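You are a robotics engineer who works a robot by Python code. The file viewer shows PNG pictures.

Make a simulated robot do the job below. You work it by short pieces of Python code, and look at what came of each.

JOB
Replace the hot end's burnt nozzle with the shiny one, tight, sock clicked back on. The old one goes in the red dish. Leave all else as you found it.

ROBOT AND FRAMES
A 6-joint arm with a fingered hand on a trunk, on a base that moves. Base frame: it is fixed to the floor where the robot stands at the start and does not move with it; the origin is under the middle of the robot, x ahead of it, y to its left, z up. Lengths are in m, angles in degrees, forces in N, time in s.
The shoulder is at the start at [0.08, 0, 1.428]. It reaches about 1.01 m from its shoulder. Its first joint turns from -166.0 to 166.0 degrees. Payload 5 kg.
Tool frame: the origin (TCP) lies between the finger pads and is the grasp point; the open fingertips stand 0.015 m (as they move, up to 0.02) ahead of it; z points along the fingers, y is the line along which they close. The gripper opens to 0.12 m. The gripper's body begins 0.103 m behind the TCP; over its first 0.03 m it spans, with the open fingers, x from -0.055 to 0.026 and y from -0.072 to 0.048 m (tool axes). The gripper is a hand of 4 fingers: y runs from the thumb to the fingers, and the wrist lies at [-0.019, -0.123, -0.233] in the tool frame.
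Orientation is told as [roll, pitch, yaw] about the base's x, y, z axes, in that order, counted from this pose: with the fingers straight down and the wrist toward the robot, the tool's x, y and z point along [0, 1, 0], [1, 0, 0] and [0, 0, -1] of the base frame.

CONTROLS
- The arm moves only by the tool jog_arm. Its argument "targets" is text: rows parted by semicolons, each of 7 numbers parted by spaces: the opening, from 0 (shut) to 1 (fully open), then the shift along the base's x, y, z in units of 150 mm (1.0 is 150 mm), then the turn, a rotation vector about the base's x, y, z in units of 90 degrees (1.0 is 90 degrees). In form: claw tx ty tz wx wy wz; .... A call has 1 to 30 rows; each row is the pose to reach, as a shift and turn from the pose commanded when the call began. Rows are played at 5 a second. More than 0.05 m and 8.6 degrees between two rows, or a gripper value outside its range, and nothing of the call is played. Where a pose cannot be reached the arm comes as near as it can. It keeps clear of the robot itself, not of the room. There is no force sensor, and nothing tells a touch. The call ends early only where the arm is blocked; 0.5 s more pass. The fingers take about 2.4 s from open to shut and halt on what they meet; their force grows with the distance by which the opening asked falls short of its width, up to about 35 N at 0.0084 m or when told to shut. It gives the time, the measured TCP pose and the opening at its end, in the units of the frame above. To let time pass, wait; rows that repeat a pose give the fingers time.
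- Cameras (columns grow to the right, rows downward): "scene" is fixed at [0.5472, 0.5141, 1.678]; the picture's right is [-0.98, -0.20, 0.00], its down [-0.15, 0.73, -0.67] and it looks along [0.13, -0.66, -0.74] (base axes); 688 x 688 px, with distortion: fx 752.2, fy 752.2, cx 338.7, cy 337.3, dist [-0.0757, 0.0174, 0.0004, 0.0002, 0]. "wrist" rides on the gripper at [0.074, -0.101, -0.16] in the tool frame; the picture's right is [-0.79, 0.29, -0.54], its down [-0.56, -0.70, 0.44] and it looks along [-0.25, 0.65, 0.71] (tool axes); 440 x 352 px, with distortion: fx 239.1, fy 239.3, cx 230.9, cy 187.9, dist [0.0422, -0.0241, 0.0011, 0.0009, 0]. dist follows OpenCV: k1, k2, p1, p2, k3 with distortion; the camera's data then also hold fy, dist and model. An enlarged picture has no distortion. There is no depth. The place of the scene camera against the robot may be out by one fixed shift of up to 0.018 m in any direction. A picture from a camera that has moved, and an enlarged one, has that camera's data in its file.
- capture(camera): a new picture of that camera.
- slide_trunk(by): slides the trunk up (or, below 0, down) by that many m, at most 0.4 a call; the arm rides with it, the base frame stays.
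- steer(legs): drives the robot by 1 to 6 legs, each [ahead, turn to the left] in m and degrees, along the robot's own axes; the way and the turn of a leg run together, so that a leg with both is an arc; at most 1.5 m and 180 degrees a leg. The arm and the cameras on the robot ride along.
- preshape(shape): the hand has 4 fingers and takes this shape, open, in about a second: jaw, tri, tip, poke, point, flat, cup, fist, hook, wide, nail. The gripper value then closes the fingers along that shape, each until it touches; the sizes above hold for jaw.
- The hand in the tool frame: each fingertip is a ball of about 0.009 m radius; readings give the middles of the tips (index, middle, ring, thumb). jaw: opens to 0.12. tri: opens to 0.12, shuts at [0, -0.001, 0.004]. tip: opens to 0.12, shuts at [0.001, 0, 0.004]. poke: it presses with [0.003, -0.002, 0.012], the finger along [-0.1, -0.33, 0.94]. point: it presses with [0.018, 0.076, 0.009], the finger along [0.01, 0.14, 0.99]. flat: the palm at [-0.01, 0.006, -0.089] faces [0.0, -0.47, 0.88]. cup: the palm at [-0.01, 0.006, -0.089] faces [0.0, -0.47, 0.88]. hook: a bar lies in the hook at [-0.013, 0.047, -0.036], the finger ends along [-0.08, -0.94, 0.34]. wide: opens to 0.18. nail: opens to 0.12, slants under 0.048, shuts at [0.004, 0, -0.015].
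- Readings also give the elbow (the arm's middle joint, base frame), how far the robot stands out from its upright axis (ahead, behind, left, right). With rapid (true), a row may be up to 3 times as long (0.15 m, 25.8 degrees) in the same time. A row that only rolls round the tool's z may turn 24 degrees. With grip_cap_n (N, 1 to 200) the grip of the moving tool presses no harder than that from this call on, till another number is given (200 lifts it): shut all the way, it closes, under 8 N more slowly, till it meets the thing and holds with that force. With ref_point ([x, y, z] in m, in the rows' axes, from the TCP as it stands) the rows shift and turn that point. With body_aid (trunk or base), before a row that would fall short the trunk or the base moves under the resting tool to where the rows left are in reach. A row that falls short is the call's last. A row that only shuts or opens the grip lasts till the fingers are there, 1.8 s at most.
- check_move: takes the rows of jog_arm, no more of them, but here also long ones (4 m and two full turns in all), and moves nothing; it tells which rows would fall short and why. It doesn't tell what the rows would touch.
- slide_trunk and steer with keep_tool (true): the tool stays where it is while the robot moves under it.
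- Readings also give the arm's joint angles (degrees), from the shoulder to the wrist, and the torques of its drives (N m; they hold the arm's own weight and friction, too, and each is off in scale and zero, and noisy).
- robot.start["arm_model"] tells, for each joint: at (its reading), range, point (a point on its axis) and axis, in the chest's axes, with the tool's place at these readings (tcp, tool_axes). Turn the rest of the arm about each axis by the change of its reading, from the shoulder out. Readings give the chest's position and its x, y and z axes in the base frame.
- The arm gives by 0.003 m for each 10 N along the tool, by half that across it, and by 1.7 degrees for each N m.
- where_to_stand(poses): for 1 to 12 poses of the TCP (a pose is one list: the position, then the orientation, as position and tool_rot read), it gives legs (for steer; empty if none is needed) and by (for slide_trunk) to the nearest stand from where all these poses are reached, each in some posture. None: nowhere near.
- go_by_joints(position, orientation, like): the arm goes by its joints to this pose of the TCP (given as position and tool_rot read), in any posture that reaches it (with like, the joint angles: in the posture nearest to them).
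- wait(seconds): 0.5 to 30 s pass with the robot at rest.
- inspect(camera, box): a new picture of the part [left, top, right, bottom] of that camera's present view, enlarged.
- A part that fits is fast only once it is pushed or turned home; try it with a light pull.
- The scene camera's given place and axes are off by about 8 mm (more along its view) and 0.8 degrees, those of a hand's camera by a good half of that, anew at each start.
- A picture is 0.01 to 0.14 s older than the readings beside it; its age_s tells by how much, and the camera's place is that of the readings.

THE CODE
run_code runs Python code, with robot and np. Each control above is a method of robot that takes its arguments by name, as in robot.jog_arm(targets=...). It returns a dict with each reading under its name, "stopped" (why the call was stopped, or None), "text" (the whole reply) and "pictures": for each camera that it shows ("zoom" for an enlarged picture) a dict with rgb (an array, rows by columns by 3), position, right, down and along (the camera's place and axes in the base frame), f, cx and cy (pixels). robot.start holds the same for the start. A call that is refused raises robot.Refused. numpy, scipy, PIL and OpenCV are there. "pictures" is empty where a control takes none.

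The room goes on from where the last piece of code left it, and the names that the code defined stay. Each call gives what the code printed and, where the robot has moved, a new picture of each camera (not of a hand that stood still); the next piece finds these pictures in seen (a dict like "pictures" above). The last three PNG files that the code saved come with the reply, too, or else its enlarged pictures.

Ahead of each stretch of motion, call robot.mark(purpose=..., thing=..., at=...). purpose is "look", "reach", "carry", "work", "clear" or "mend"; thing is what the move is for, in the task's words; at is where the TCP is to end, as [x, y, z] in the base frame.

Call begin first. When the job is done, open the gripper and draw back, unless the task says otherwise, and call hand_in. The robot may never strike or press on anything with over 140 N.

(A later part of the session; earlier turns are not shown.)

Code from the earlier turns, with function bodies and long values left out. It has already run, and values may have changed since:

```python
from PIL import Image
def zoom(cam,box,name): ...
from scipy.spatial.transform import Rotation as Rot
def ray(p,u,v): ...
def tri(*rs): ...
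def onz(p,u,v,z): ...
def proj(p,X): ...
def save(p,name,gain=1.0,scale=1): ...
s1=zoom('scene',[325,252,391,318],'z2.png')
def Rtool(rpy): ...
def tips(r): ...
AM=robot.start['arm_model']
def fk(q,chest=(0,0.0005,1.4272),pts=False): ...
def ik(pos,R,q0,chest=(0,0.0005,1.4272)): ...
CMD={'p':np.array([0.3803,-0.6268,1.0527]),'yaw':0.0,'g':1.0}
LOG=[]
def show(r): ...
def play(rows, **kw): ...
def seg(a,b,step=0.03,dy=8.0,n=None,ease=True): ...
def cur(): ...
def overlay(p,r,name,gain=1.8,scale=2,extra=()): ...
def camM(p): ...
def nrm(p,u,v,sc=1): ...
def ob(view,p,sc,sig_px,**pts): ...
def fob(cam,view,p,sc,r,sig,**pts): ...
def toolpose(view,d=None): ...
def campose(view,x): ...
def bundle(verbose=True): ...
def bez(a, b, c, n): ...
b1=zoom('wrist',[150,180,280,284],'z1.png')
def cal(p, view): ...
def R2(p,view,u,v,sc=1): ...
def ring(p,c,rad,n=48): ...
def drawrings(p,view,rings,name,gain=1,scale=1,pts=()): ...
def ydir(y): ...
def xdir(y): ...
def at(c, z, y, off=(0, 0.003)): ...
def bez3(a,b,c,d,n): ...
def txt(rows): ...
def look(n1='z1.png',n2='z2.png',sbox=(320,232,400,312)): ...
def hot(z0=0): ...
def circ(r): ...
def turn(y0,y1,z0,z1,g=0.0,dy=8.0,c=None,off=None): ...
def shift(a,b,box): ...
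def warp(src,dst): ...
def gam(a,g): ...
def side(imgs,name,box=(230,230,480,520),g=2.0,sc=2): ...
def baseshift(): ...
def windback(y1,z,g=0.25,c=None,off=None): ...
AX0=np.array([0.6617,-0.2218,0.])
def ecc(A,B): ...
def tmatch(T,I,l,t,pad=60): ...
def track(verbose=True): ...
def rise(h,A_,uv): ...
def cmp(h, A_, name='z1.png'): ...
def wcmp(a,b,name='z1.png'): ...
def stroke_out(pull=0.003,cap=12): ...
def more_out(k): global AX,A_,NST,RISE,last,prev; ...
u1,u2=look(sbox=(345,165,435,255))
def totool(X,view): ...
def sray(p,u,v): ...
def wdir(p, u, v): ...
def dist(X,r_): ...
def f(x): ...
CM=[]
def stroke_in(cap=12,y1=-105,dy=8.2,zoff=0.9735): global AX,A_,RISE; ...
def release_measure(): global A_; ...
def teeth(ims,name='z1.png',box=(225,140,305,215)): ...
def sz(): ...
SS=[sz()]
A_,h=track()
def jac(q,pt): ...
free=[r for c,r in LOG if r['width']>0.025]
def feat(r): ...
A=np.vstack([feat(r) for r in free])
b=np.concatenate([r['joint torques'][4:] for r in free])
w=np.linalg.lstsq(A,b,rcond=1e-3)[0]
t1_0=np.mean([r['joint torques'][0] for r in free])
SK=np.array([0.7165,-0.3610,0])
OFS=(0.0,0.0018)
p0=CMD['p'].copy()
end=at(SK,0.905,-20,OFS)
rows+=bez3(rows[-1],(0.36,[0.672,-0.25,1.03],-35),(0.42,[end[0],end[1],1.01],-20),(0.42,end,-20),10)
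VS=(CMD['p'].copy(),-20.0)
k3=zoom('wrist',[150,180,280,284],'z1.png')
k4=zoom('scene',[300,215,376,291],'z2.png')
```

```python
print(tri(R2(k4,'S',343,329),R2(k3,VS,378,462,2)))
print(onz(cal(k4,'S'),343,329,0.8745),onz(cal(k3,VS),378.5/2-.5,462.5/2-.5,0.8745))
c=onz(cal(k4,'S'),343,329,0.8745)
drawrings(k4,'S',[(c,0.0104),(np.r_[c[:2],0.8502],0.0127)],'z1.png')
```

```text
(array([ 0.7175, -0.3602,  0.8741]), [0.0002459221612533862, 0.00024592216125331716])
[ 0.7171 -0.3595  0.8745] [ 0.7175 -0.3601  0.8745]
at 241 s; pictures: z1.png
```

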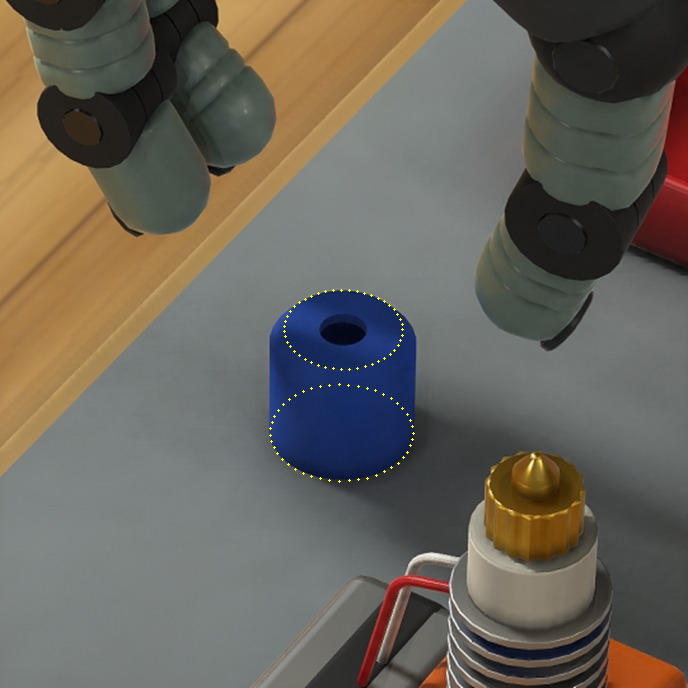

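```python
SK=np.array([0.7174,-0.3600,0]);OFS=(0.0,0.0021)
g=at(SK,0.8668,-20,OFS)
r=play(seg(cur(),(0.38,g+[0,0,0.002],-20),n=3)+[(0.36,g,-20),(0,g,-20)],grip_cap_n=25);print(circ(r))
A_,h=track()
end=at(A_,1.000,-20,OFS)
robot.mark(purpose='carry',thing='sock',at=list(at(A_,0.967,-20,OFS)))
rows=[(0,g+[0,0,0.006],-20)]
rows+=bez3(rows[-1],(0,g+[0,0,0.14],-20),(0,end+[0.008,-0.02,0.05],-20),(0,end,-20),12)
for g_,p_,y in rows: print(p_)
r=play(rows);print(circ(r));VT=(CMD['p'].copy(),-20.0)
k5=zoom('wrist',[150,180,280,284],'z1.png');save(k5,'z1.png',1.8,2)
k6=zoom('scene',[328,232,394,298],'z2.png')
```

```text
t 243.5 pos [0.713, -0.3612, 0.8659] rot [-0.2, 0.2, -20.0] w 0.0164 stopped None
  cmd [ 0.7154 -0.3593  0.8668] -20 err mm [-2.4 -1.9 -0.9]
  tips [[0.0108, 0.0131, 0.0036], [-0.012, 0.0166, 0.004], [-0.0334, -0.008, -0.0716], [0.001, -0.0186, 0.0031]]
  q [33.1, 36.2, 0.0, 56.6, 9.2, -56.9, -15.7] tau [0.13, 26.61, 0.74, 14.14, -0.01, 1.22, 0.08]
(array([-2.9, -0. ]), np.float64(19.0))
axis shift mm [-0.65 -0.5  -0.  ] score 0.99
[ 0.7154 -0.3593  0.8728]
[ 0.7145 -0.357   0.9044]
[ 0.7118 -0.3505  0.9322]
[ 0.7077 -0.3406  0.9562]
[ 0.7026 -0.328   0.9764]
[ 0.6967 -0.3136  0.9928]
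[ 0.6903 -0.2979  1.0054]
[ 0.6837 -0.2819  1.0141]
[ 0.6772 -0.2662  1.019 ]
[ 0.6713 -0.2515  1.0201]
[ 0.666  -0.2387  1.0172]
[ 0.6619 -0.2285  1.0106]
[ 0.6591 -0.2216  1.    ]
t 246.4 pos [0.6573, -0.2212, 1.0006] rot [-0.3, 0.2, -20.0] w 0.0145 stopped None
  cmd [ 0.6591 -0.2216  1.    ] -20.0 err mm [-1.8  0.4  0.6]
  tips [[0.0108, 0.0131, 0.0036], [-0.0119, 0.0159, 0.0049], [-0.0336, -0.0053, -0.0781], [0.0, -0.0188, 0.0031]]
  q [23.3, 23.3, 0.0, 101.8, 1.8, -88.2, -2.8] tau [0.86, 21.46, 0.43, 12.58, -0.31, 1.29, -0.02]
(array([-2.4, -0.2]), np.float64(18.7))
at 246 s; pictures: scene, wrist, z1.png, z2.png
```

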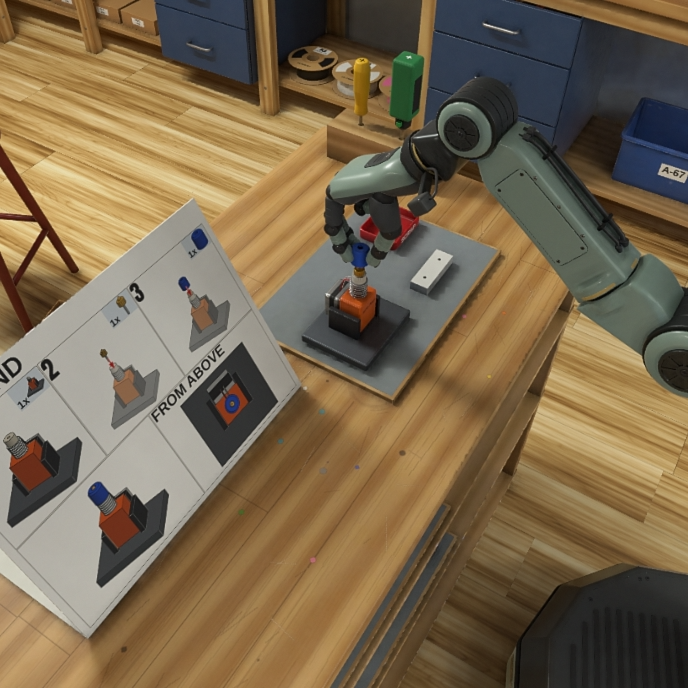

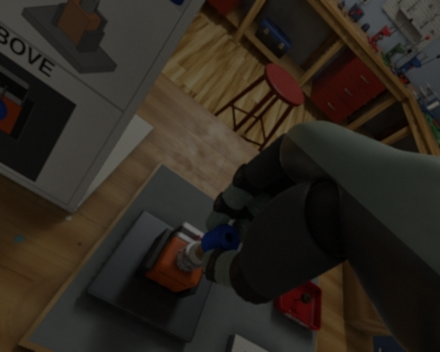

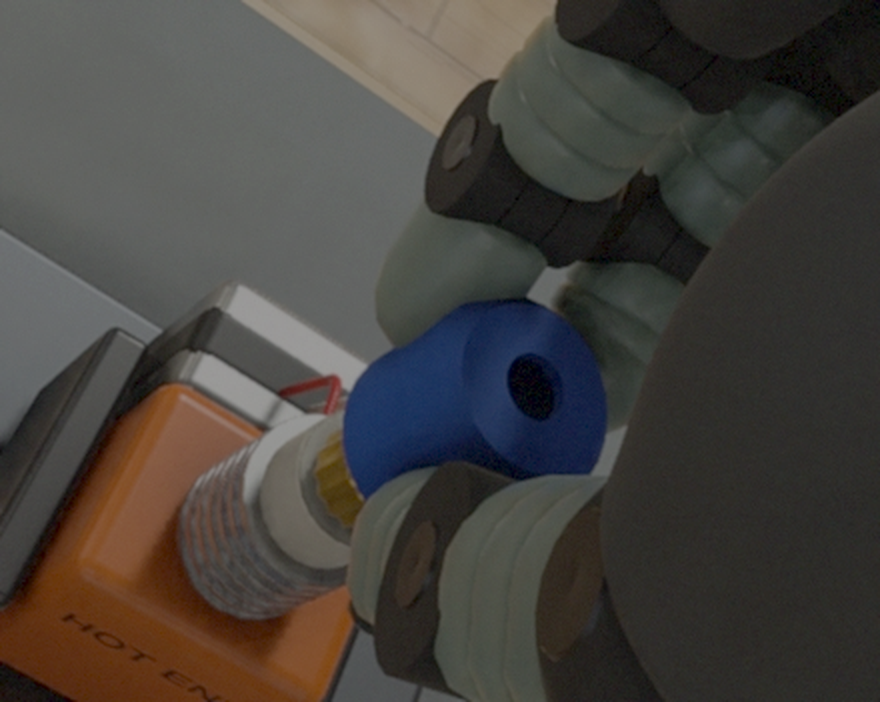

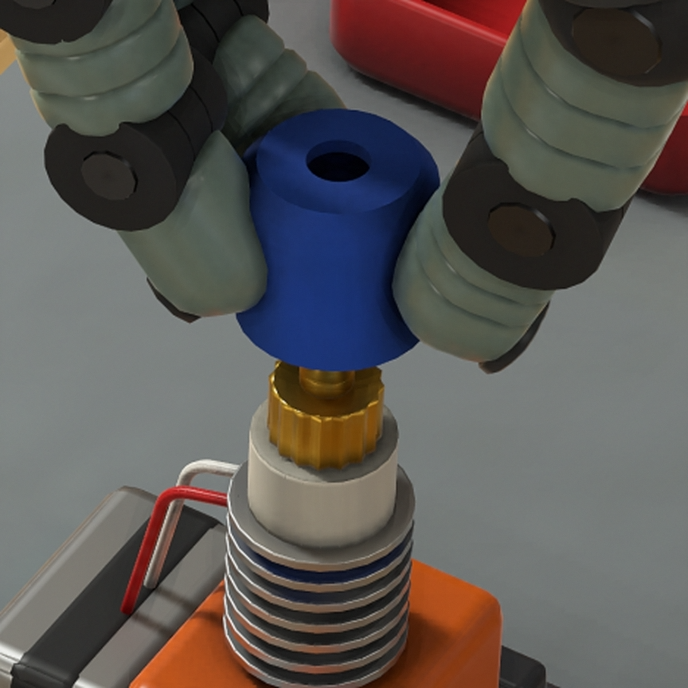

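```python
# hand pose error from the hot end seen by the wrist camera
dsh,sc=tmatch(b1['rgb'][195:345,20:150],k5['rgb'],20,195,30);print(dsh,sc)
pB=cal(b1,'B');pT=cal(k5,VT)
X=onz(pB,85,270,0.925);pred=proj(pT,X+(A_-AX0));obs=np.array([85,270])+dsh;print('pred',pred,'obs',obs)
dh=X+(A_-AX0)-onz(pT,*obs,0.925);print('hand off by mm',dh*1e3)
VT2=(VT[0]+dh,-20.0)
top,e=tri(R2(k6,'S',338,161),R2(k5,VT2,534,386,2));print('top',top,e,'off axis mm',(top-A_)[:2]*1e3)
rg=[(top,0.0104),(top-[0,0,0.0237],0.0127),(A_+[0,0,0.9635],0.0097)]
drawrings(k6,'S',rg,'z1.png');drawrings(k5,VT2,rg,'z2.png',1.8,2)
```

```text
[-0.0679 -6.4101] 0.7481941
pred [ 85.4903 266.2563] obs [ 84.9321 263.5899]
hand off by mm [-0.7685 -0.2742 -0.    ]
top [ 0.6601 -0.2216  1.0098] [0.0009251588005751309, 0.0009251588005751] off axis mm [-0.9685  0.6848]
at 246 s; pictures: z1.png, z2.png
```

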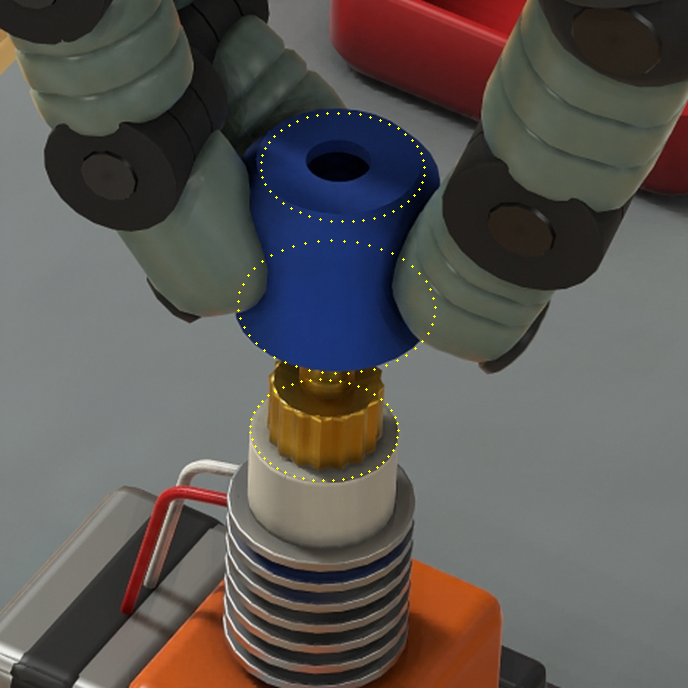

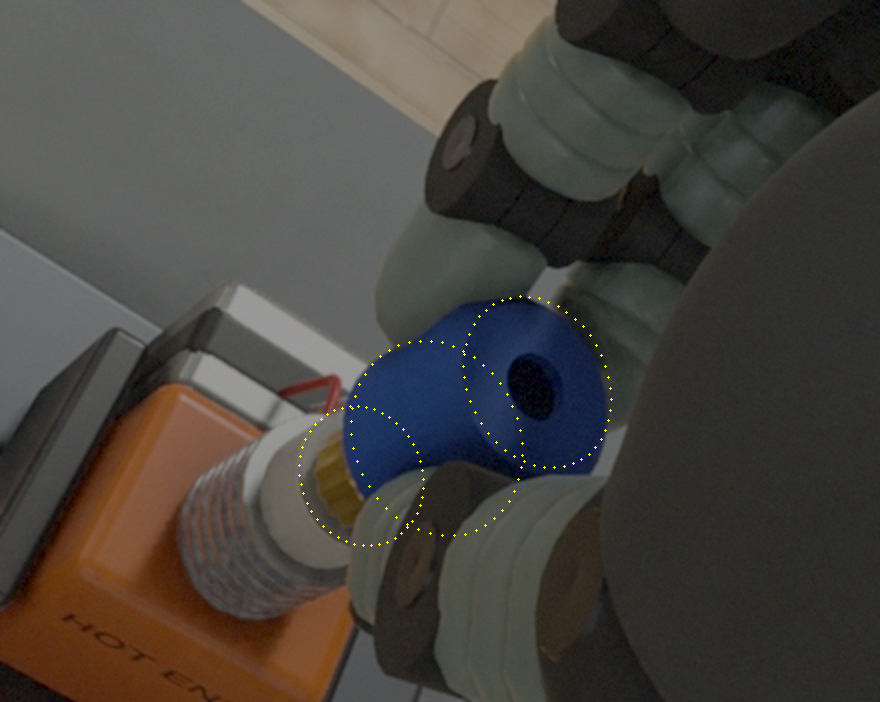

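```python
robot.mark(purpose='work',thing='sock',at=list(at(A_,0.966,-20,OFS)))
g=np.r_[CMD['p'][:2]+[0.0007,-0.0001],0.9805]
r=play(seg(cur(),(0,g,-20),n=4)+[(0,g,-20)]);print(circ(r));VU=(CMD['p'].copy(),-20.0)
k7=zoom('wrist',[150,180,280,284],'z1.png');save(k7,'z1.png',1.8,2)
k8=zoom('scene',[335,245,383,293],'z2.png')
```

```text
t 247.5 pos [0.6588, -0.2224, 0.9798] rot [-0.2, 0.3, -20.0] w 0.0145 stopped None
  cmd [ 0.6598 -0.2217  0.9805] -20 err mm [-1.  -0.7 -0.7]
  tips [[0.0108, 0.0131, 0.0036], [-0.0119, 0.0159, 0.0049], [-0.0336, -0.0053, -0.0781], [0.0, -0.0188, 0.0031]]
  q [23.3, 22.3, 0.0, 99.9, 1.8, -85.3, -2.9] tau [0.45, 21.01, 0.98, 13.0, -0.26, 1.38, -0.05]
(array([-2.4, -0.2]), np.float64(18.7))
at 248 s; pictures: scene, wrist, z1.png, z2.png
```

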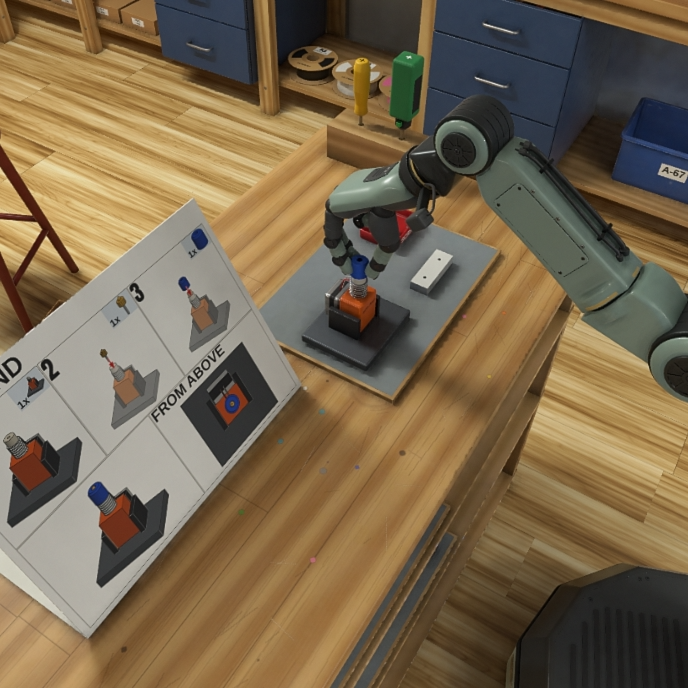

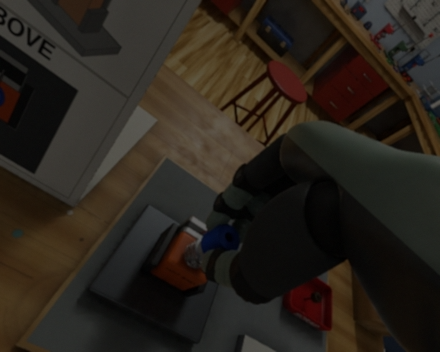

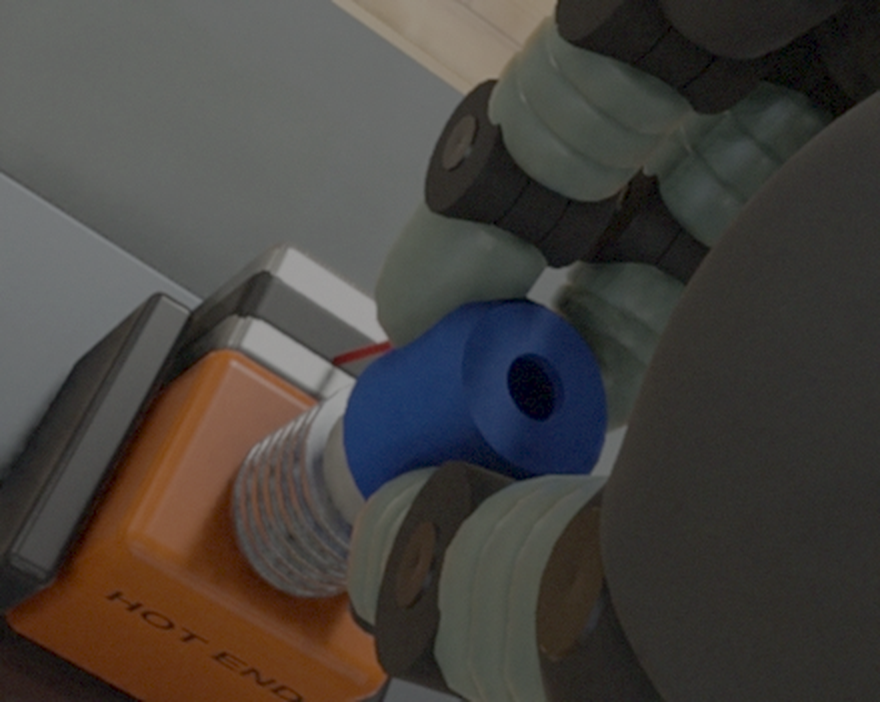

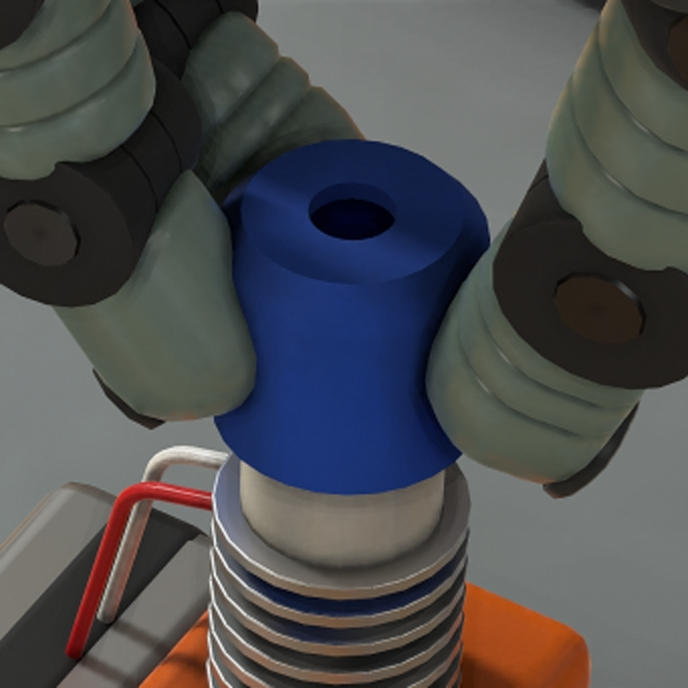

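```python
xy=CMD['p'][:2]+[0.0001,0]
r=play([(0,np.r_[xy,zz],-20) for zz in (0.978,0.975,0.972,0.969,0.9665,0.9645,0.9635,0.9635)]);print(circ(r))
k9=zoom('wrist',[150,180,280,284],'z1.png');save(k9,'z1.png',1.8,2)
A_,h=track()
def cmps(h,A_,name):
    p=cal(h,'S');d=proj(p,A_+[0,0,0.96])-proj(p,AX0+[0,0,0.96]);q=dict(h);q['cx']=h['cx']+d[0];q['cy']=h['cy']+d[1]
    side([warp(s1,q),h['rgb']],name,box=(225,80,480,420),g=1.3,sc=2)
cmps(h,A_,'y1.png')
```

```text
t 249.3 pos [0.6591, -0.2224, 0.9661] rot [-0.2, -0.1, -20.1] w 0.0149 stopped None
  cmd [ 0.6599 -0.2217  0.9635] -20 err mm [-0.8 -0.7  2.6]
  tips [[0.0113, 0.0117, 0.0044], [-0.0121, 0.0162, 0.0032], [-0.0336, -0.0053, -0.0781], [0.0, -0.0188, 0.0031]]
  q [23.3, 21.4, 0.0, 98.5, 1.8, -82.8, -3.0] tau [0.33, 17.66, 0.78, 10.33, -0.13, 0.84, -0.06]
(array([-3.1, -0.3]), np.float64(18.8))
axis shift mm [-0.64 -0.42  0.  ] score 0.98
at 249 s; pictures: scene, wrist, z1.png, y1.png
```

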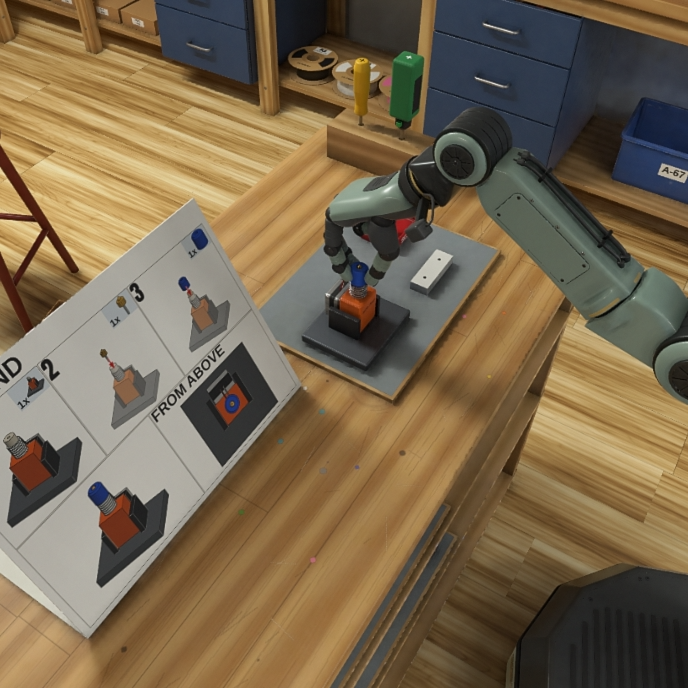

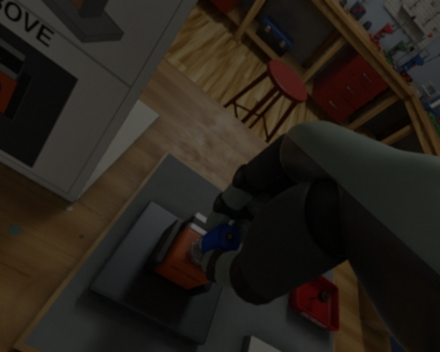

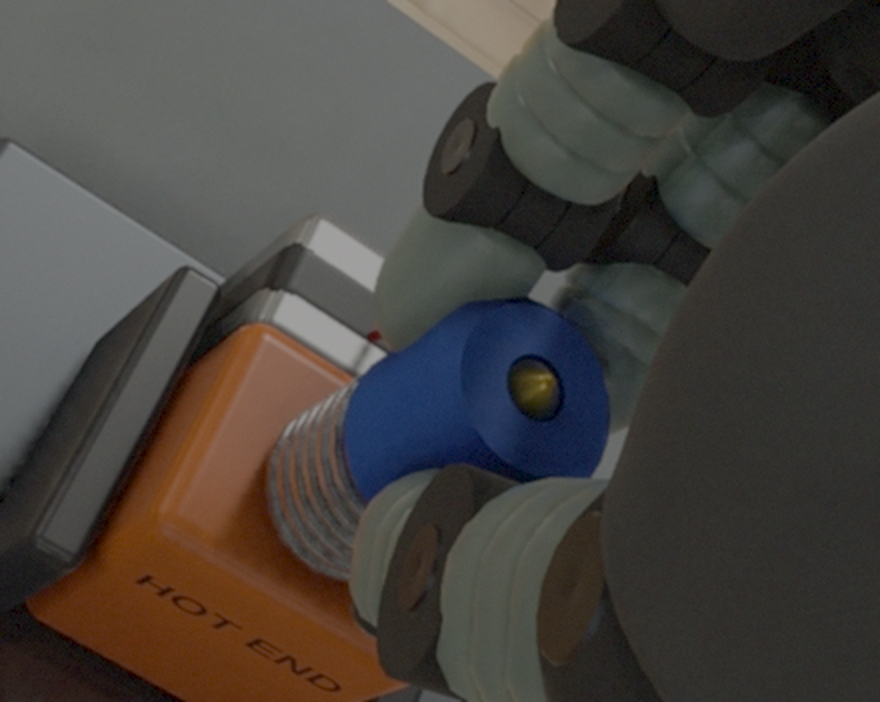

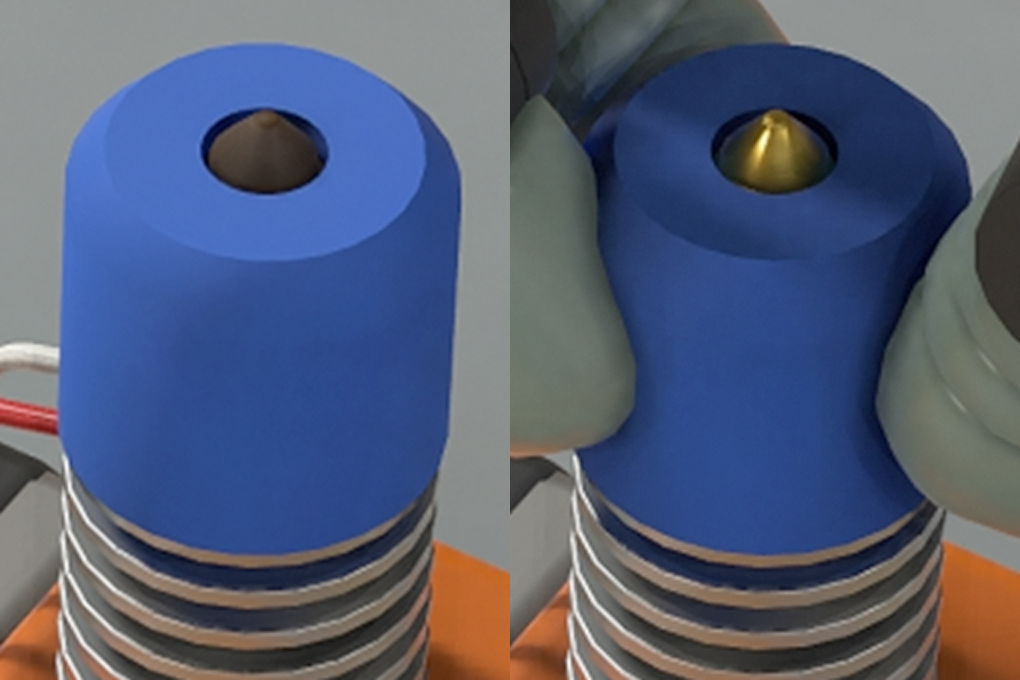

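```python
r=play([(0,np.r_[xy,zz],-20) for zz in (0.9655,0.9675,0.9675,0.9675)]);print(circ(r))
A2,h2_=track();cmps(h2_,A2,'y1.png')
```

```text
t 250.3 pos [0.6591, -0.2225, 0.9662] rot [-0.1, 0.1, -20.0] w 0.015 stopped None
  cmd [ 0.6599 -0.2217  0.9675] -20 err mm [-0.8 -0.8 -1.3]
  tips [[0.0119, 0.0132, 0.0039], [-0.0121, 0.0162, 0.0032], [-0.0336, -0.0053, -0.0781], [0.0, -0.0188, 0.0031]]
  q [23.4, 21.5, 0.0, 98.6, 1.8, -83.2, -3.0] tau [0.05, 21.87, 0.73, 13.29, -0.18, 1.34, 0.03]
(array([-1.9,  0.1]), np.float64(19.0))
axis shift mm [-0.65 -0.42  0.  ] score 0.98
at 250 s; pictures: scene, wrist, y1.png
```

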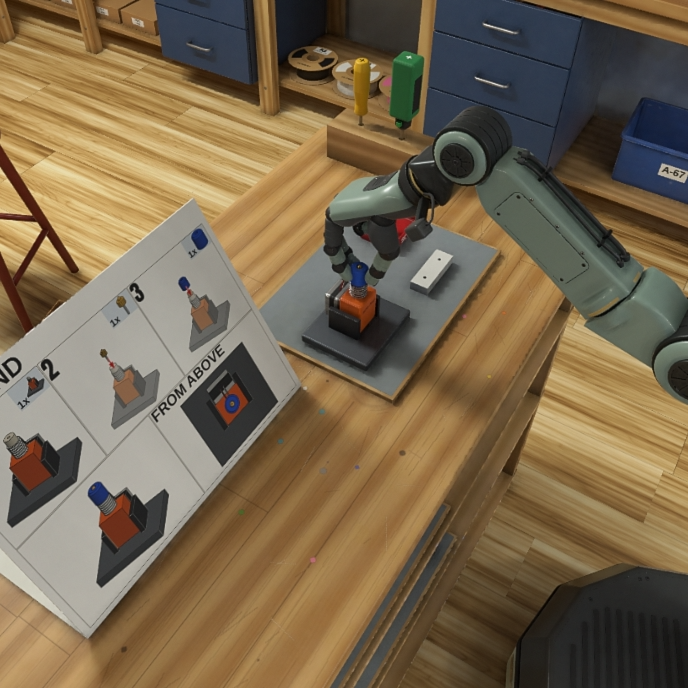

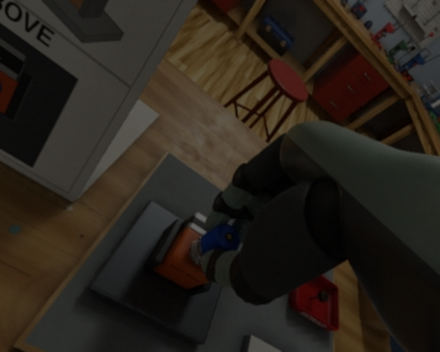

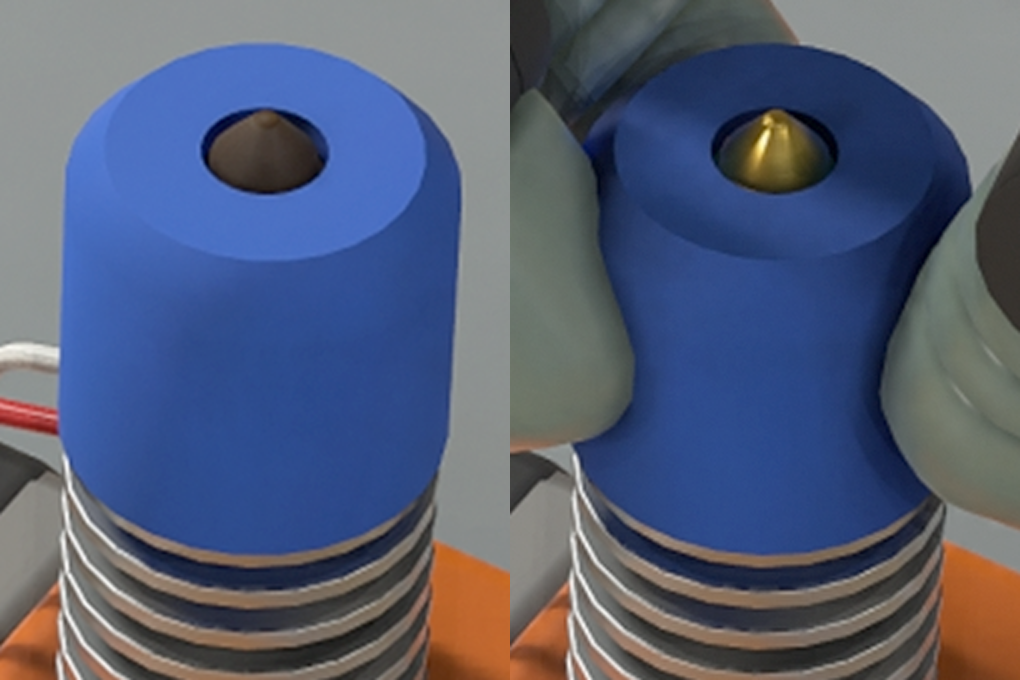

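```python
r=play([(0,np.r_[xy,zz],-20) for zz in (0.9688,0.9688,0.9688)]);print(circ(r))
A2,h2_=track();cmps(h2_,A2,'y1.png')
```

```text
t 251.4 pos [0.6591, -0.2226, 0.9665] rot [-0.2, 0.1, -20.1] w 0.0148 stopped None
  cmd [ 0.6599 -0.2217  0.9688] -20 err mm [-0.8 -0.9 -2.3]
  tips [[0.0119, 0.0132, 0.0039], [-0.0112, 0.0157, 0.0051], [-0.0336, -0.0053, -0.0781], [0.0, -0.0188, 0.0031]]
  q [23.4, 21.4, 0.0, 98.8, 1.8, -83.3, -3.0] tau [-0.95, 23.36, 0.7, 14.95, 0.46, 1.54, 0.17]
(array([-1.2, -0.1]), np.float64(18.7))
axis shift mm [-0.65 -0.37 -0.  ] score 0.99
at 251 s; pictures: scene, wrist, y1.png
```

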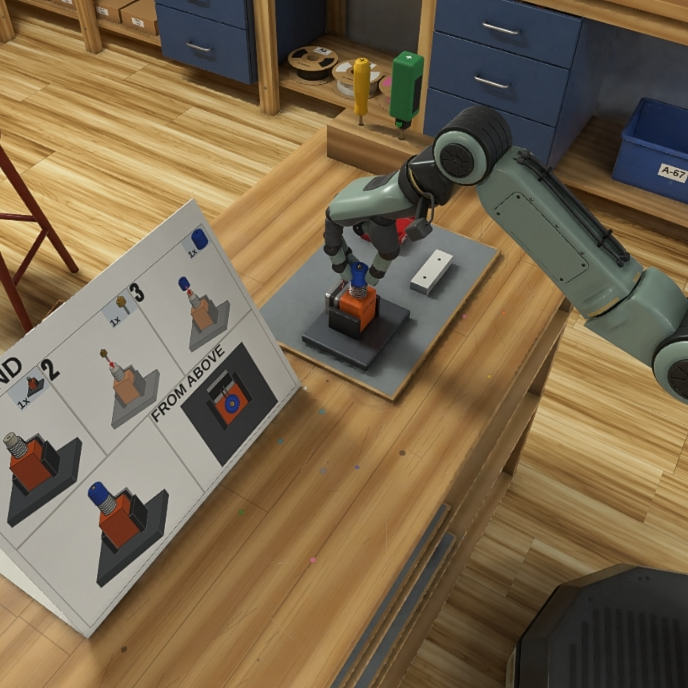

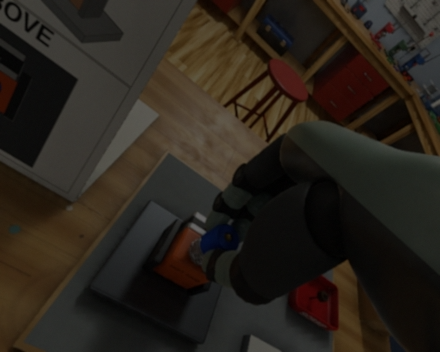

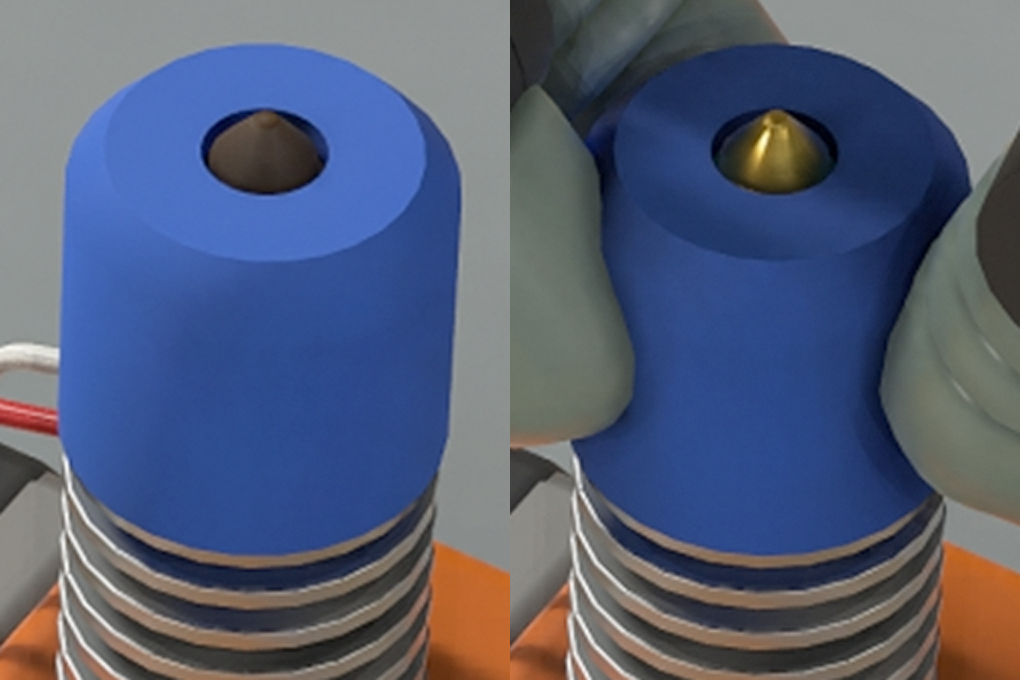

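```python
endp=np.array([0.53,-0.30,1.10])
robot.mark(purpose='clear',thing='sock',at=list(endp))
p0=np.r_[xy,0.9668]
rows=[(0,p0,-20),(0.45,p0,-20),(0.5,p0+[0,0,0.012],-20),(0.55,p0+[0,0,0.035],-20)]
rows+=bez(rows[-1],(0.8,[0.65,-0.228,1.09],-20),(1.0,endp,-20),8)
r=play(rows)
A2,h2_=track();cmps(h2_,A2,'y1.png')
fin=zoom('scene',[250,185,510,410],'y2.png')
fd=zoom('scene',[355,195,425,255],'y3.png')
```

```text
t 255.6 pos [0.529, -0.3019, 1.0993] rot [-0.2, 0.1, -20.0] w 0.1114 stopped None
  cmd [ 0.53 -0.3   1.1 ] -20.0 err mm [-1.  -1.9 -0.7]
  tips [[0.0103, 0.0655, 0.0054], [-0.0105, 0.0672, 0.0044], [-0.0329, -0.0081, -0.0661], [0.0005, -0.0674, 0.003]]
  q [40.2, 24.7, 0.0, 120.9, 12.6, -109.9, -12.1] tau [0.26, 20.73, 0.54, 9.94, -0.15, 1.13, -0.01]
axis shift mm [-0.65 -0.46 -0.  ] score 0.99
at 257 s; pictures: scene, wrist, y1.png, y2.png, y3.png
```

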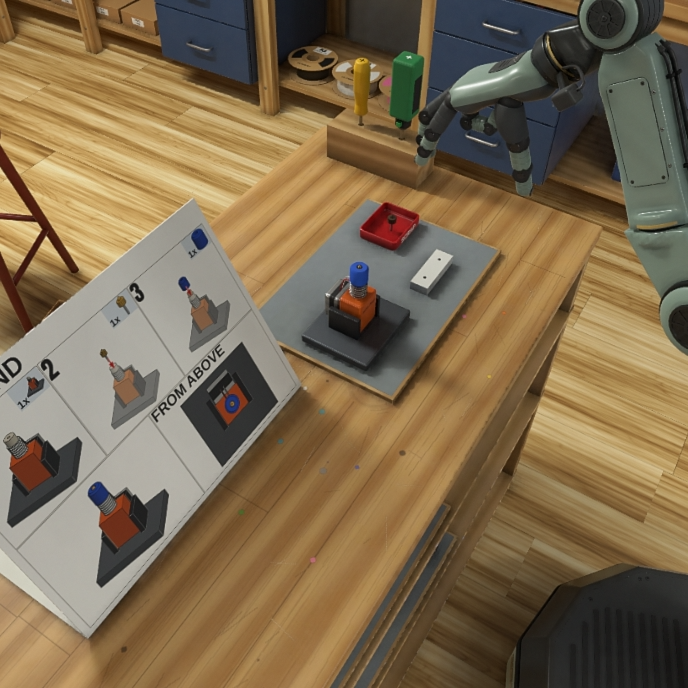

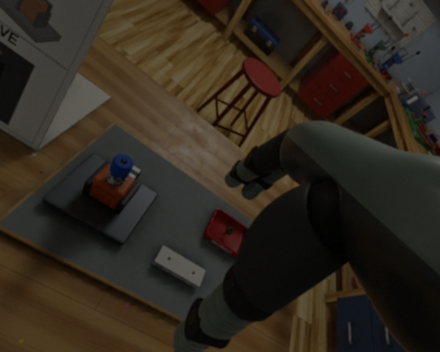

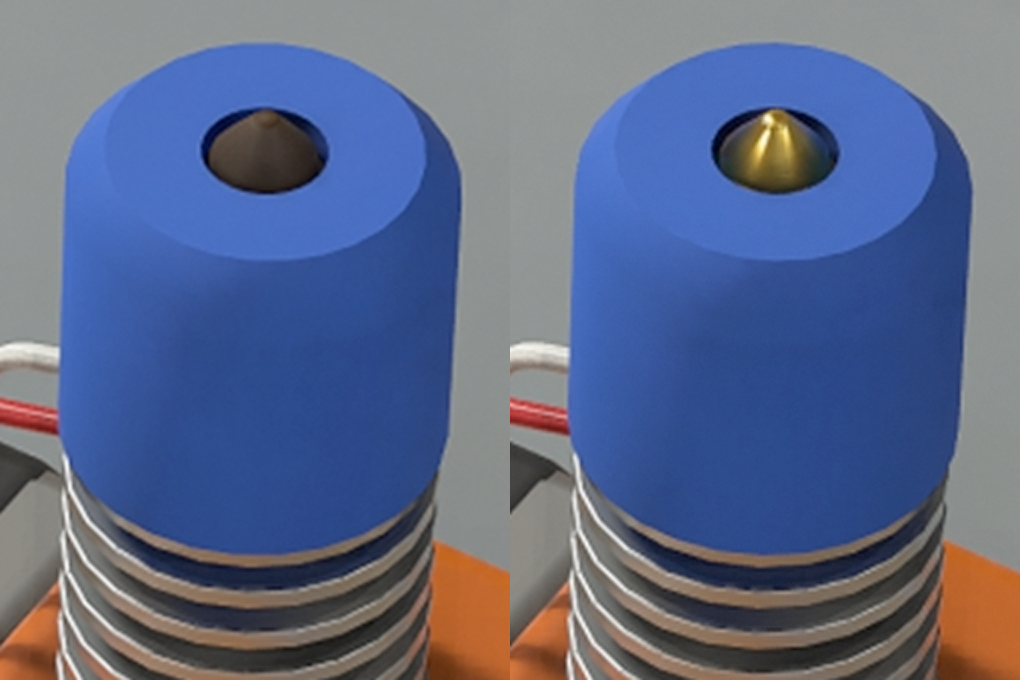

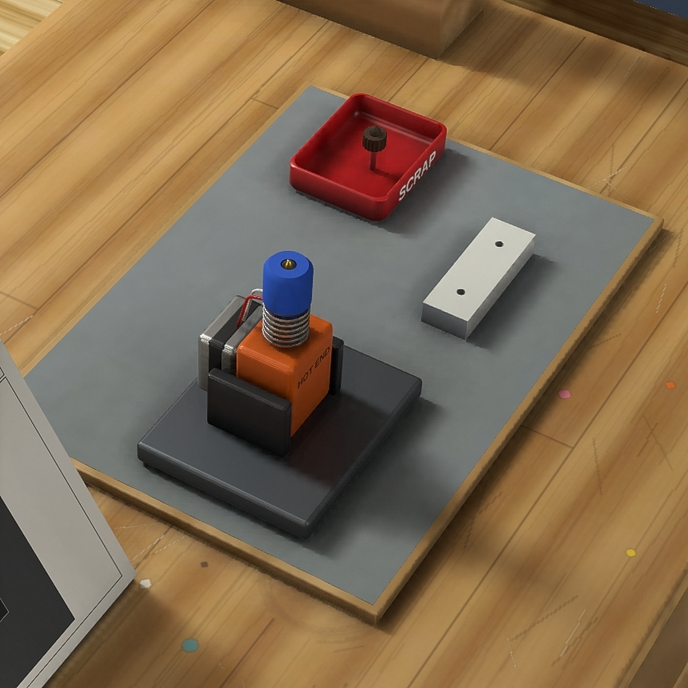

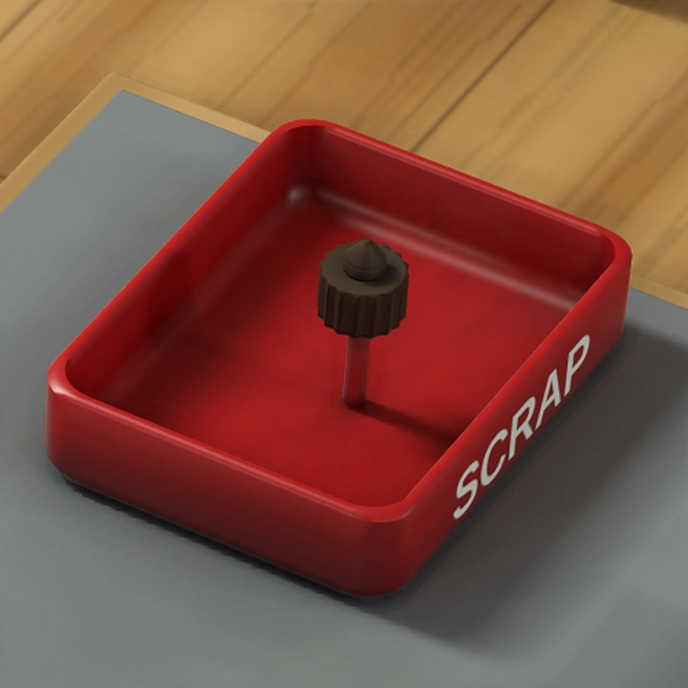

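```python
for zf in (0.852,0.853,0.854,0.855): print(zf,onz(cal(fd,'S'),355,403,zf),onz(cal(fd,'S'),365,243,zf+0.0347))
print('from the earlier wrist view')
for n,uv in dict(a=(62,372),b=(385,510),c=(620,243),d=(312,127)).items(): print('rim',n,onz(cal(fd,'S'),*uv,0.8715))
rr=LOG[[i for i,(c,r) in enumerate(LOG) if abs(r['time_s']-126.7)<0.1][0]]
print(tri(R2(u2,'S',345,378),R2(u1,(rr[0]['p'],-20.),545,372,2)))
```

```text
0.852 [ 0.6447 -0.454   0.852 ] [ 0.6453 -0.4537  0.8867]
0.853 [ 0.6446 -0.4528  0.853 ] [ 0.6451 -0.4525  0.8877]
0.854 [ 0.6445 -0.4516  0.854 ] [ 0.645  -0.4512  0.8887]
0.855 [ 0.6444 -0.4504  0.855 ] [ 0.6449 -0.4499  0.8897]
from the earlier wrist view
rim a [ 0.6917 -0.4281  0.8715]
rim b [ 0.6335 -0.4047  0.8715]
rim c [ 0.6045 -0.482   0.8715]
rim d [ 0.6609 -0.5023  0.8715]
(array([ 0.6483, -0.4518,  0.8884]), [4.1291919047944554e-05, 4.129191904804423e-05])
at 257 s; pictures: none, as the robot has not moved
```

```python
OLD=np.array([0.645,-0.452,0])
def thumb_at(s,z): return at(OLD+s*xdir(-20),z,-20,(0,-0.036))
robot.mark(purpose='mend',thing='burnt nozzle',at=list(thumb_at(0.009,0.883)))
a=thumb_at(0.023,0.883)
rows=bez3(cur(),(0.6,[0.60,-0.38,1.07],-20),(0.45,a+[0,0.0,0.10],-20),(0.45,a+[0,0,0.006],-20),12)+[(0.45,a,-20)]
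print(robot.check_move(targets=txt(rows))['text'])
r=play(rows)
m5=zoom('scene',[335,170,435,270],'z1.png')
```

```text
every row is in reach
fingertips at the last pose, as now bent (base frame): [[0.755, -0.455, 0.879], [0.747, -0.477, 0.879], [0.668, -0.471, 0.949], [0.621, -0.419, 0.881]]
t 260.0 pos [0.6873, -0.4427, 0.8836] rot [-0.2, 0.1, -20.0] w 0.0531 stopped None
  cmd [ 0.6867 -0.4427  0.883 ] -20 err mm [ 0.6 -0.   0.6]
  tips [[0.0109, 0.0357, 0.005], [-0.0108, 0.0354, 0.0054], [-0.033, -0.0089, -0.0657], [0.0001, -0.0373, 0.0044]]
  q [40.8, 41.8, 0.0, 49.1, 14.6, -56.7, -25.1] tau [0.73, 27.49, 0.82, 13.25, 0.19, 1.15, 0.08]
at 260 s; pictures: scene, wrist, z1.png
```

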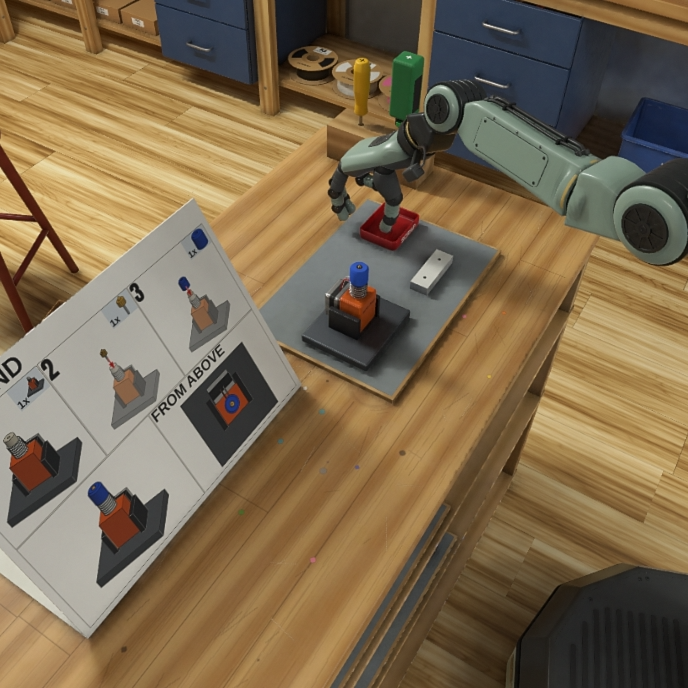

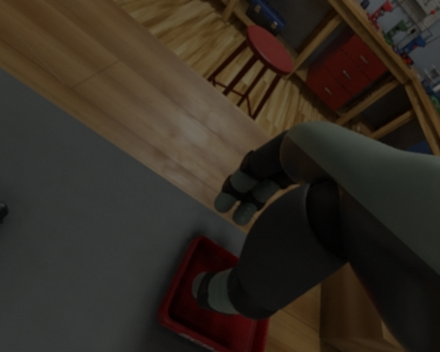

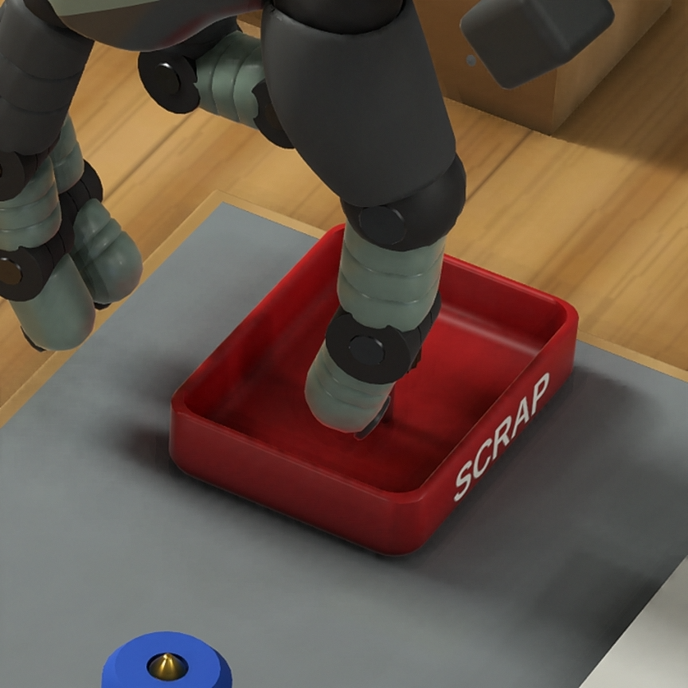

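```python
r=play([(0.45,thumb_at(s_,0.883),-20) for s_ in (0.019,0.016,0.0135,0.011,0.009,0.008)])
endp=np.array([0.53,-0.40,1.08])
robot.mark(purpose='clear',thing='burnt nozzle',at=list(endp))
p0=CMD['p'].copy()
rows=[(0.45,p0+[0,0,0.012],-20),(0.47,p0+[0,0,0.035],-20)]
rows+=bez(rows[-1],(0.75,p0+[-0.01,0.005,0.17],-20),(1.0,endp,-20),9)
r=play(rows)
A2,h2_=track();cmps(h2_,A2,'y1.png')
fin=zoom('scene',[250,185,510,410],'y2.png')
fd=zoom('scene',[355,195,425,255],'y3.png')
```

```text
t 261.4 pos [0.6812, -0.4579, 0.8826] rot [-0.2, 0.1, -20.0] w 0.0531 stopped None
  cmd [ 0.6816 -0.4568  0.883 ] -20 err mm [-0.4 -1.1 -0.4]
  tips [[0.0109, 0.0357, 0.005], [-0.0108, 0.0354, 0.0054], [-0.033, -0.0089, -0.0657], [0.0001, -0.0373, 0.0044]]
  q [42.1, 43.0, 0.0, 46.7, 15.6, -55.9, -27.0] tau [0.53, 29.24, 0.89, 13.68, 0.14, 1.07, 0.0]
t 264.2 pos [0.5294, -0.3992, 1.0797] rot [0.1, -0.1, -20.1] w 0.1134 stopped None
  cmd [ 0.53 -0.4   1.08] -20.0 err mm [-0.6  0.8 -0.3]
  tips [[0.0112, 0.0654, 0.0049], [-0.0115, 0.0677, 0.0061], [-0.033, -0.0089, -0.0657], [-0.0001, -0.0681, 0.0033]]
  q [49.0, 29.7, 0.0, 106.6, 17.4, -102.3, -20.0] tau [0.38, 22.87, 1.02, 10.67, 0.06, 1.13, 0.06]
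axis shift mm [-0.64 -0.46  0.  ] score 1.0
at 266 s; pictures: scene, wrist, y1.png, y2.png, y3.png
```

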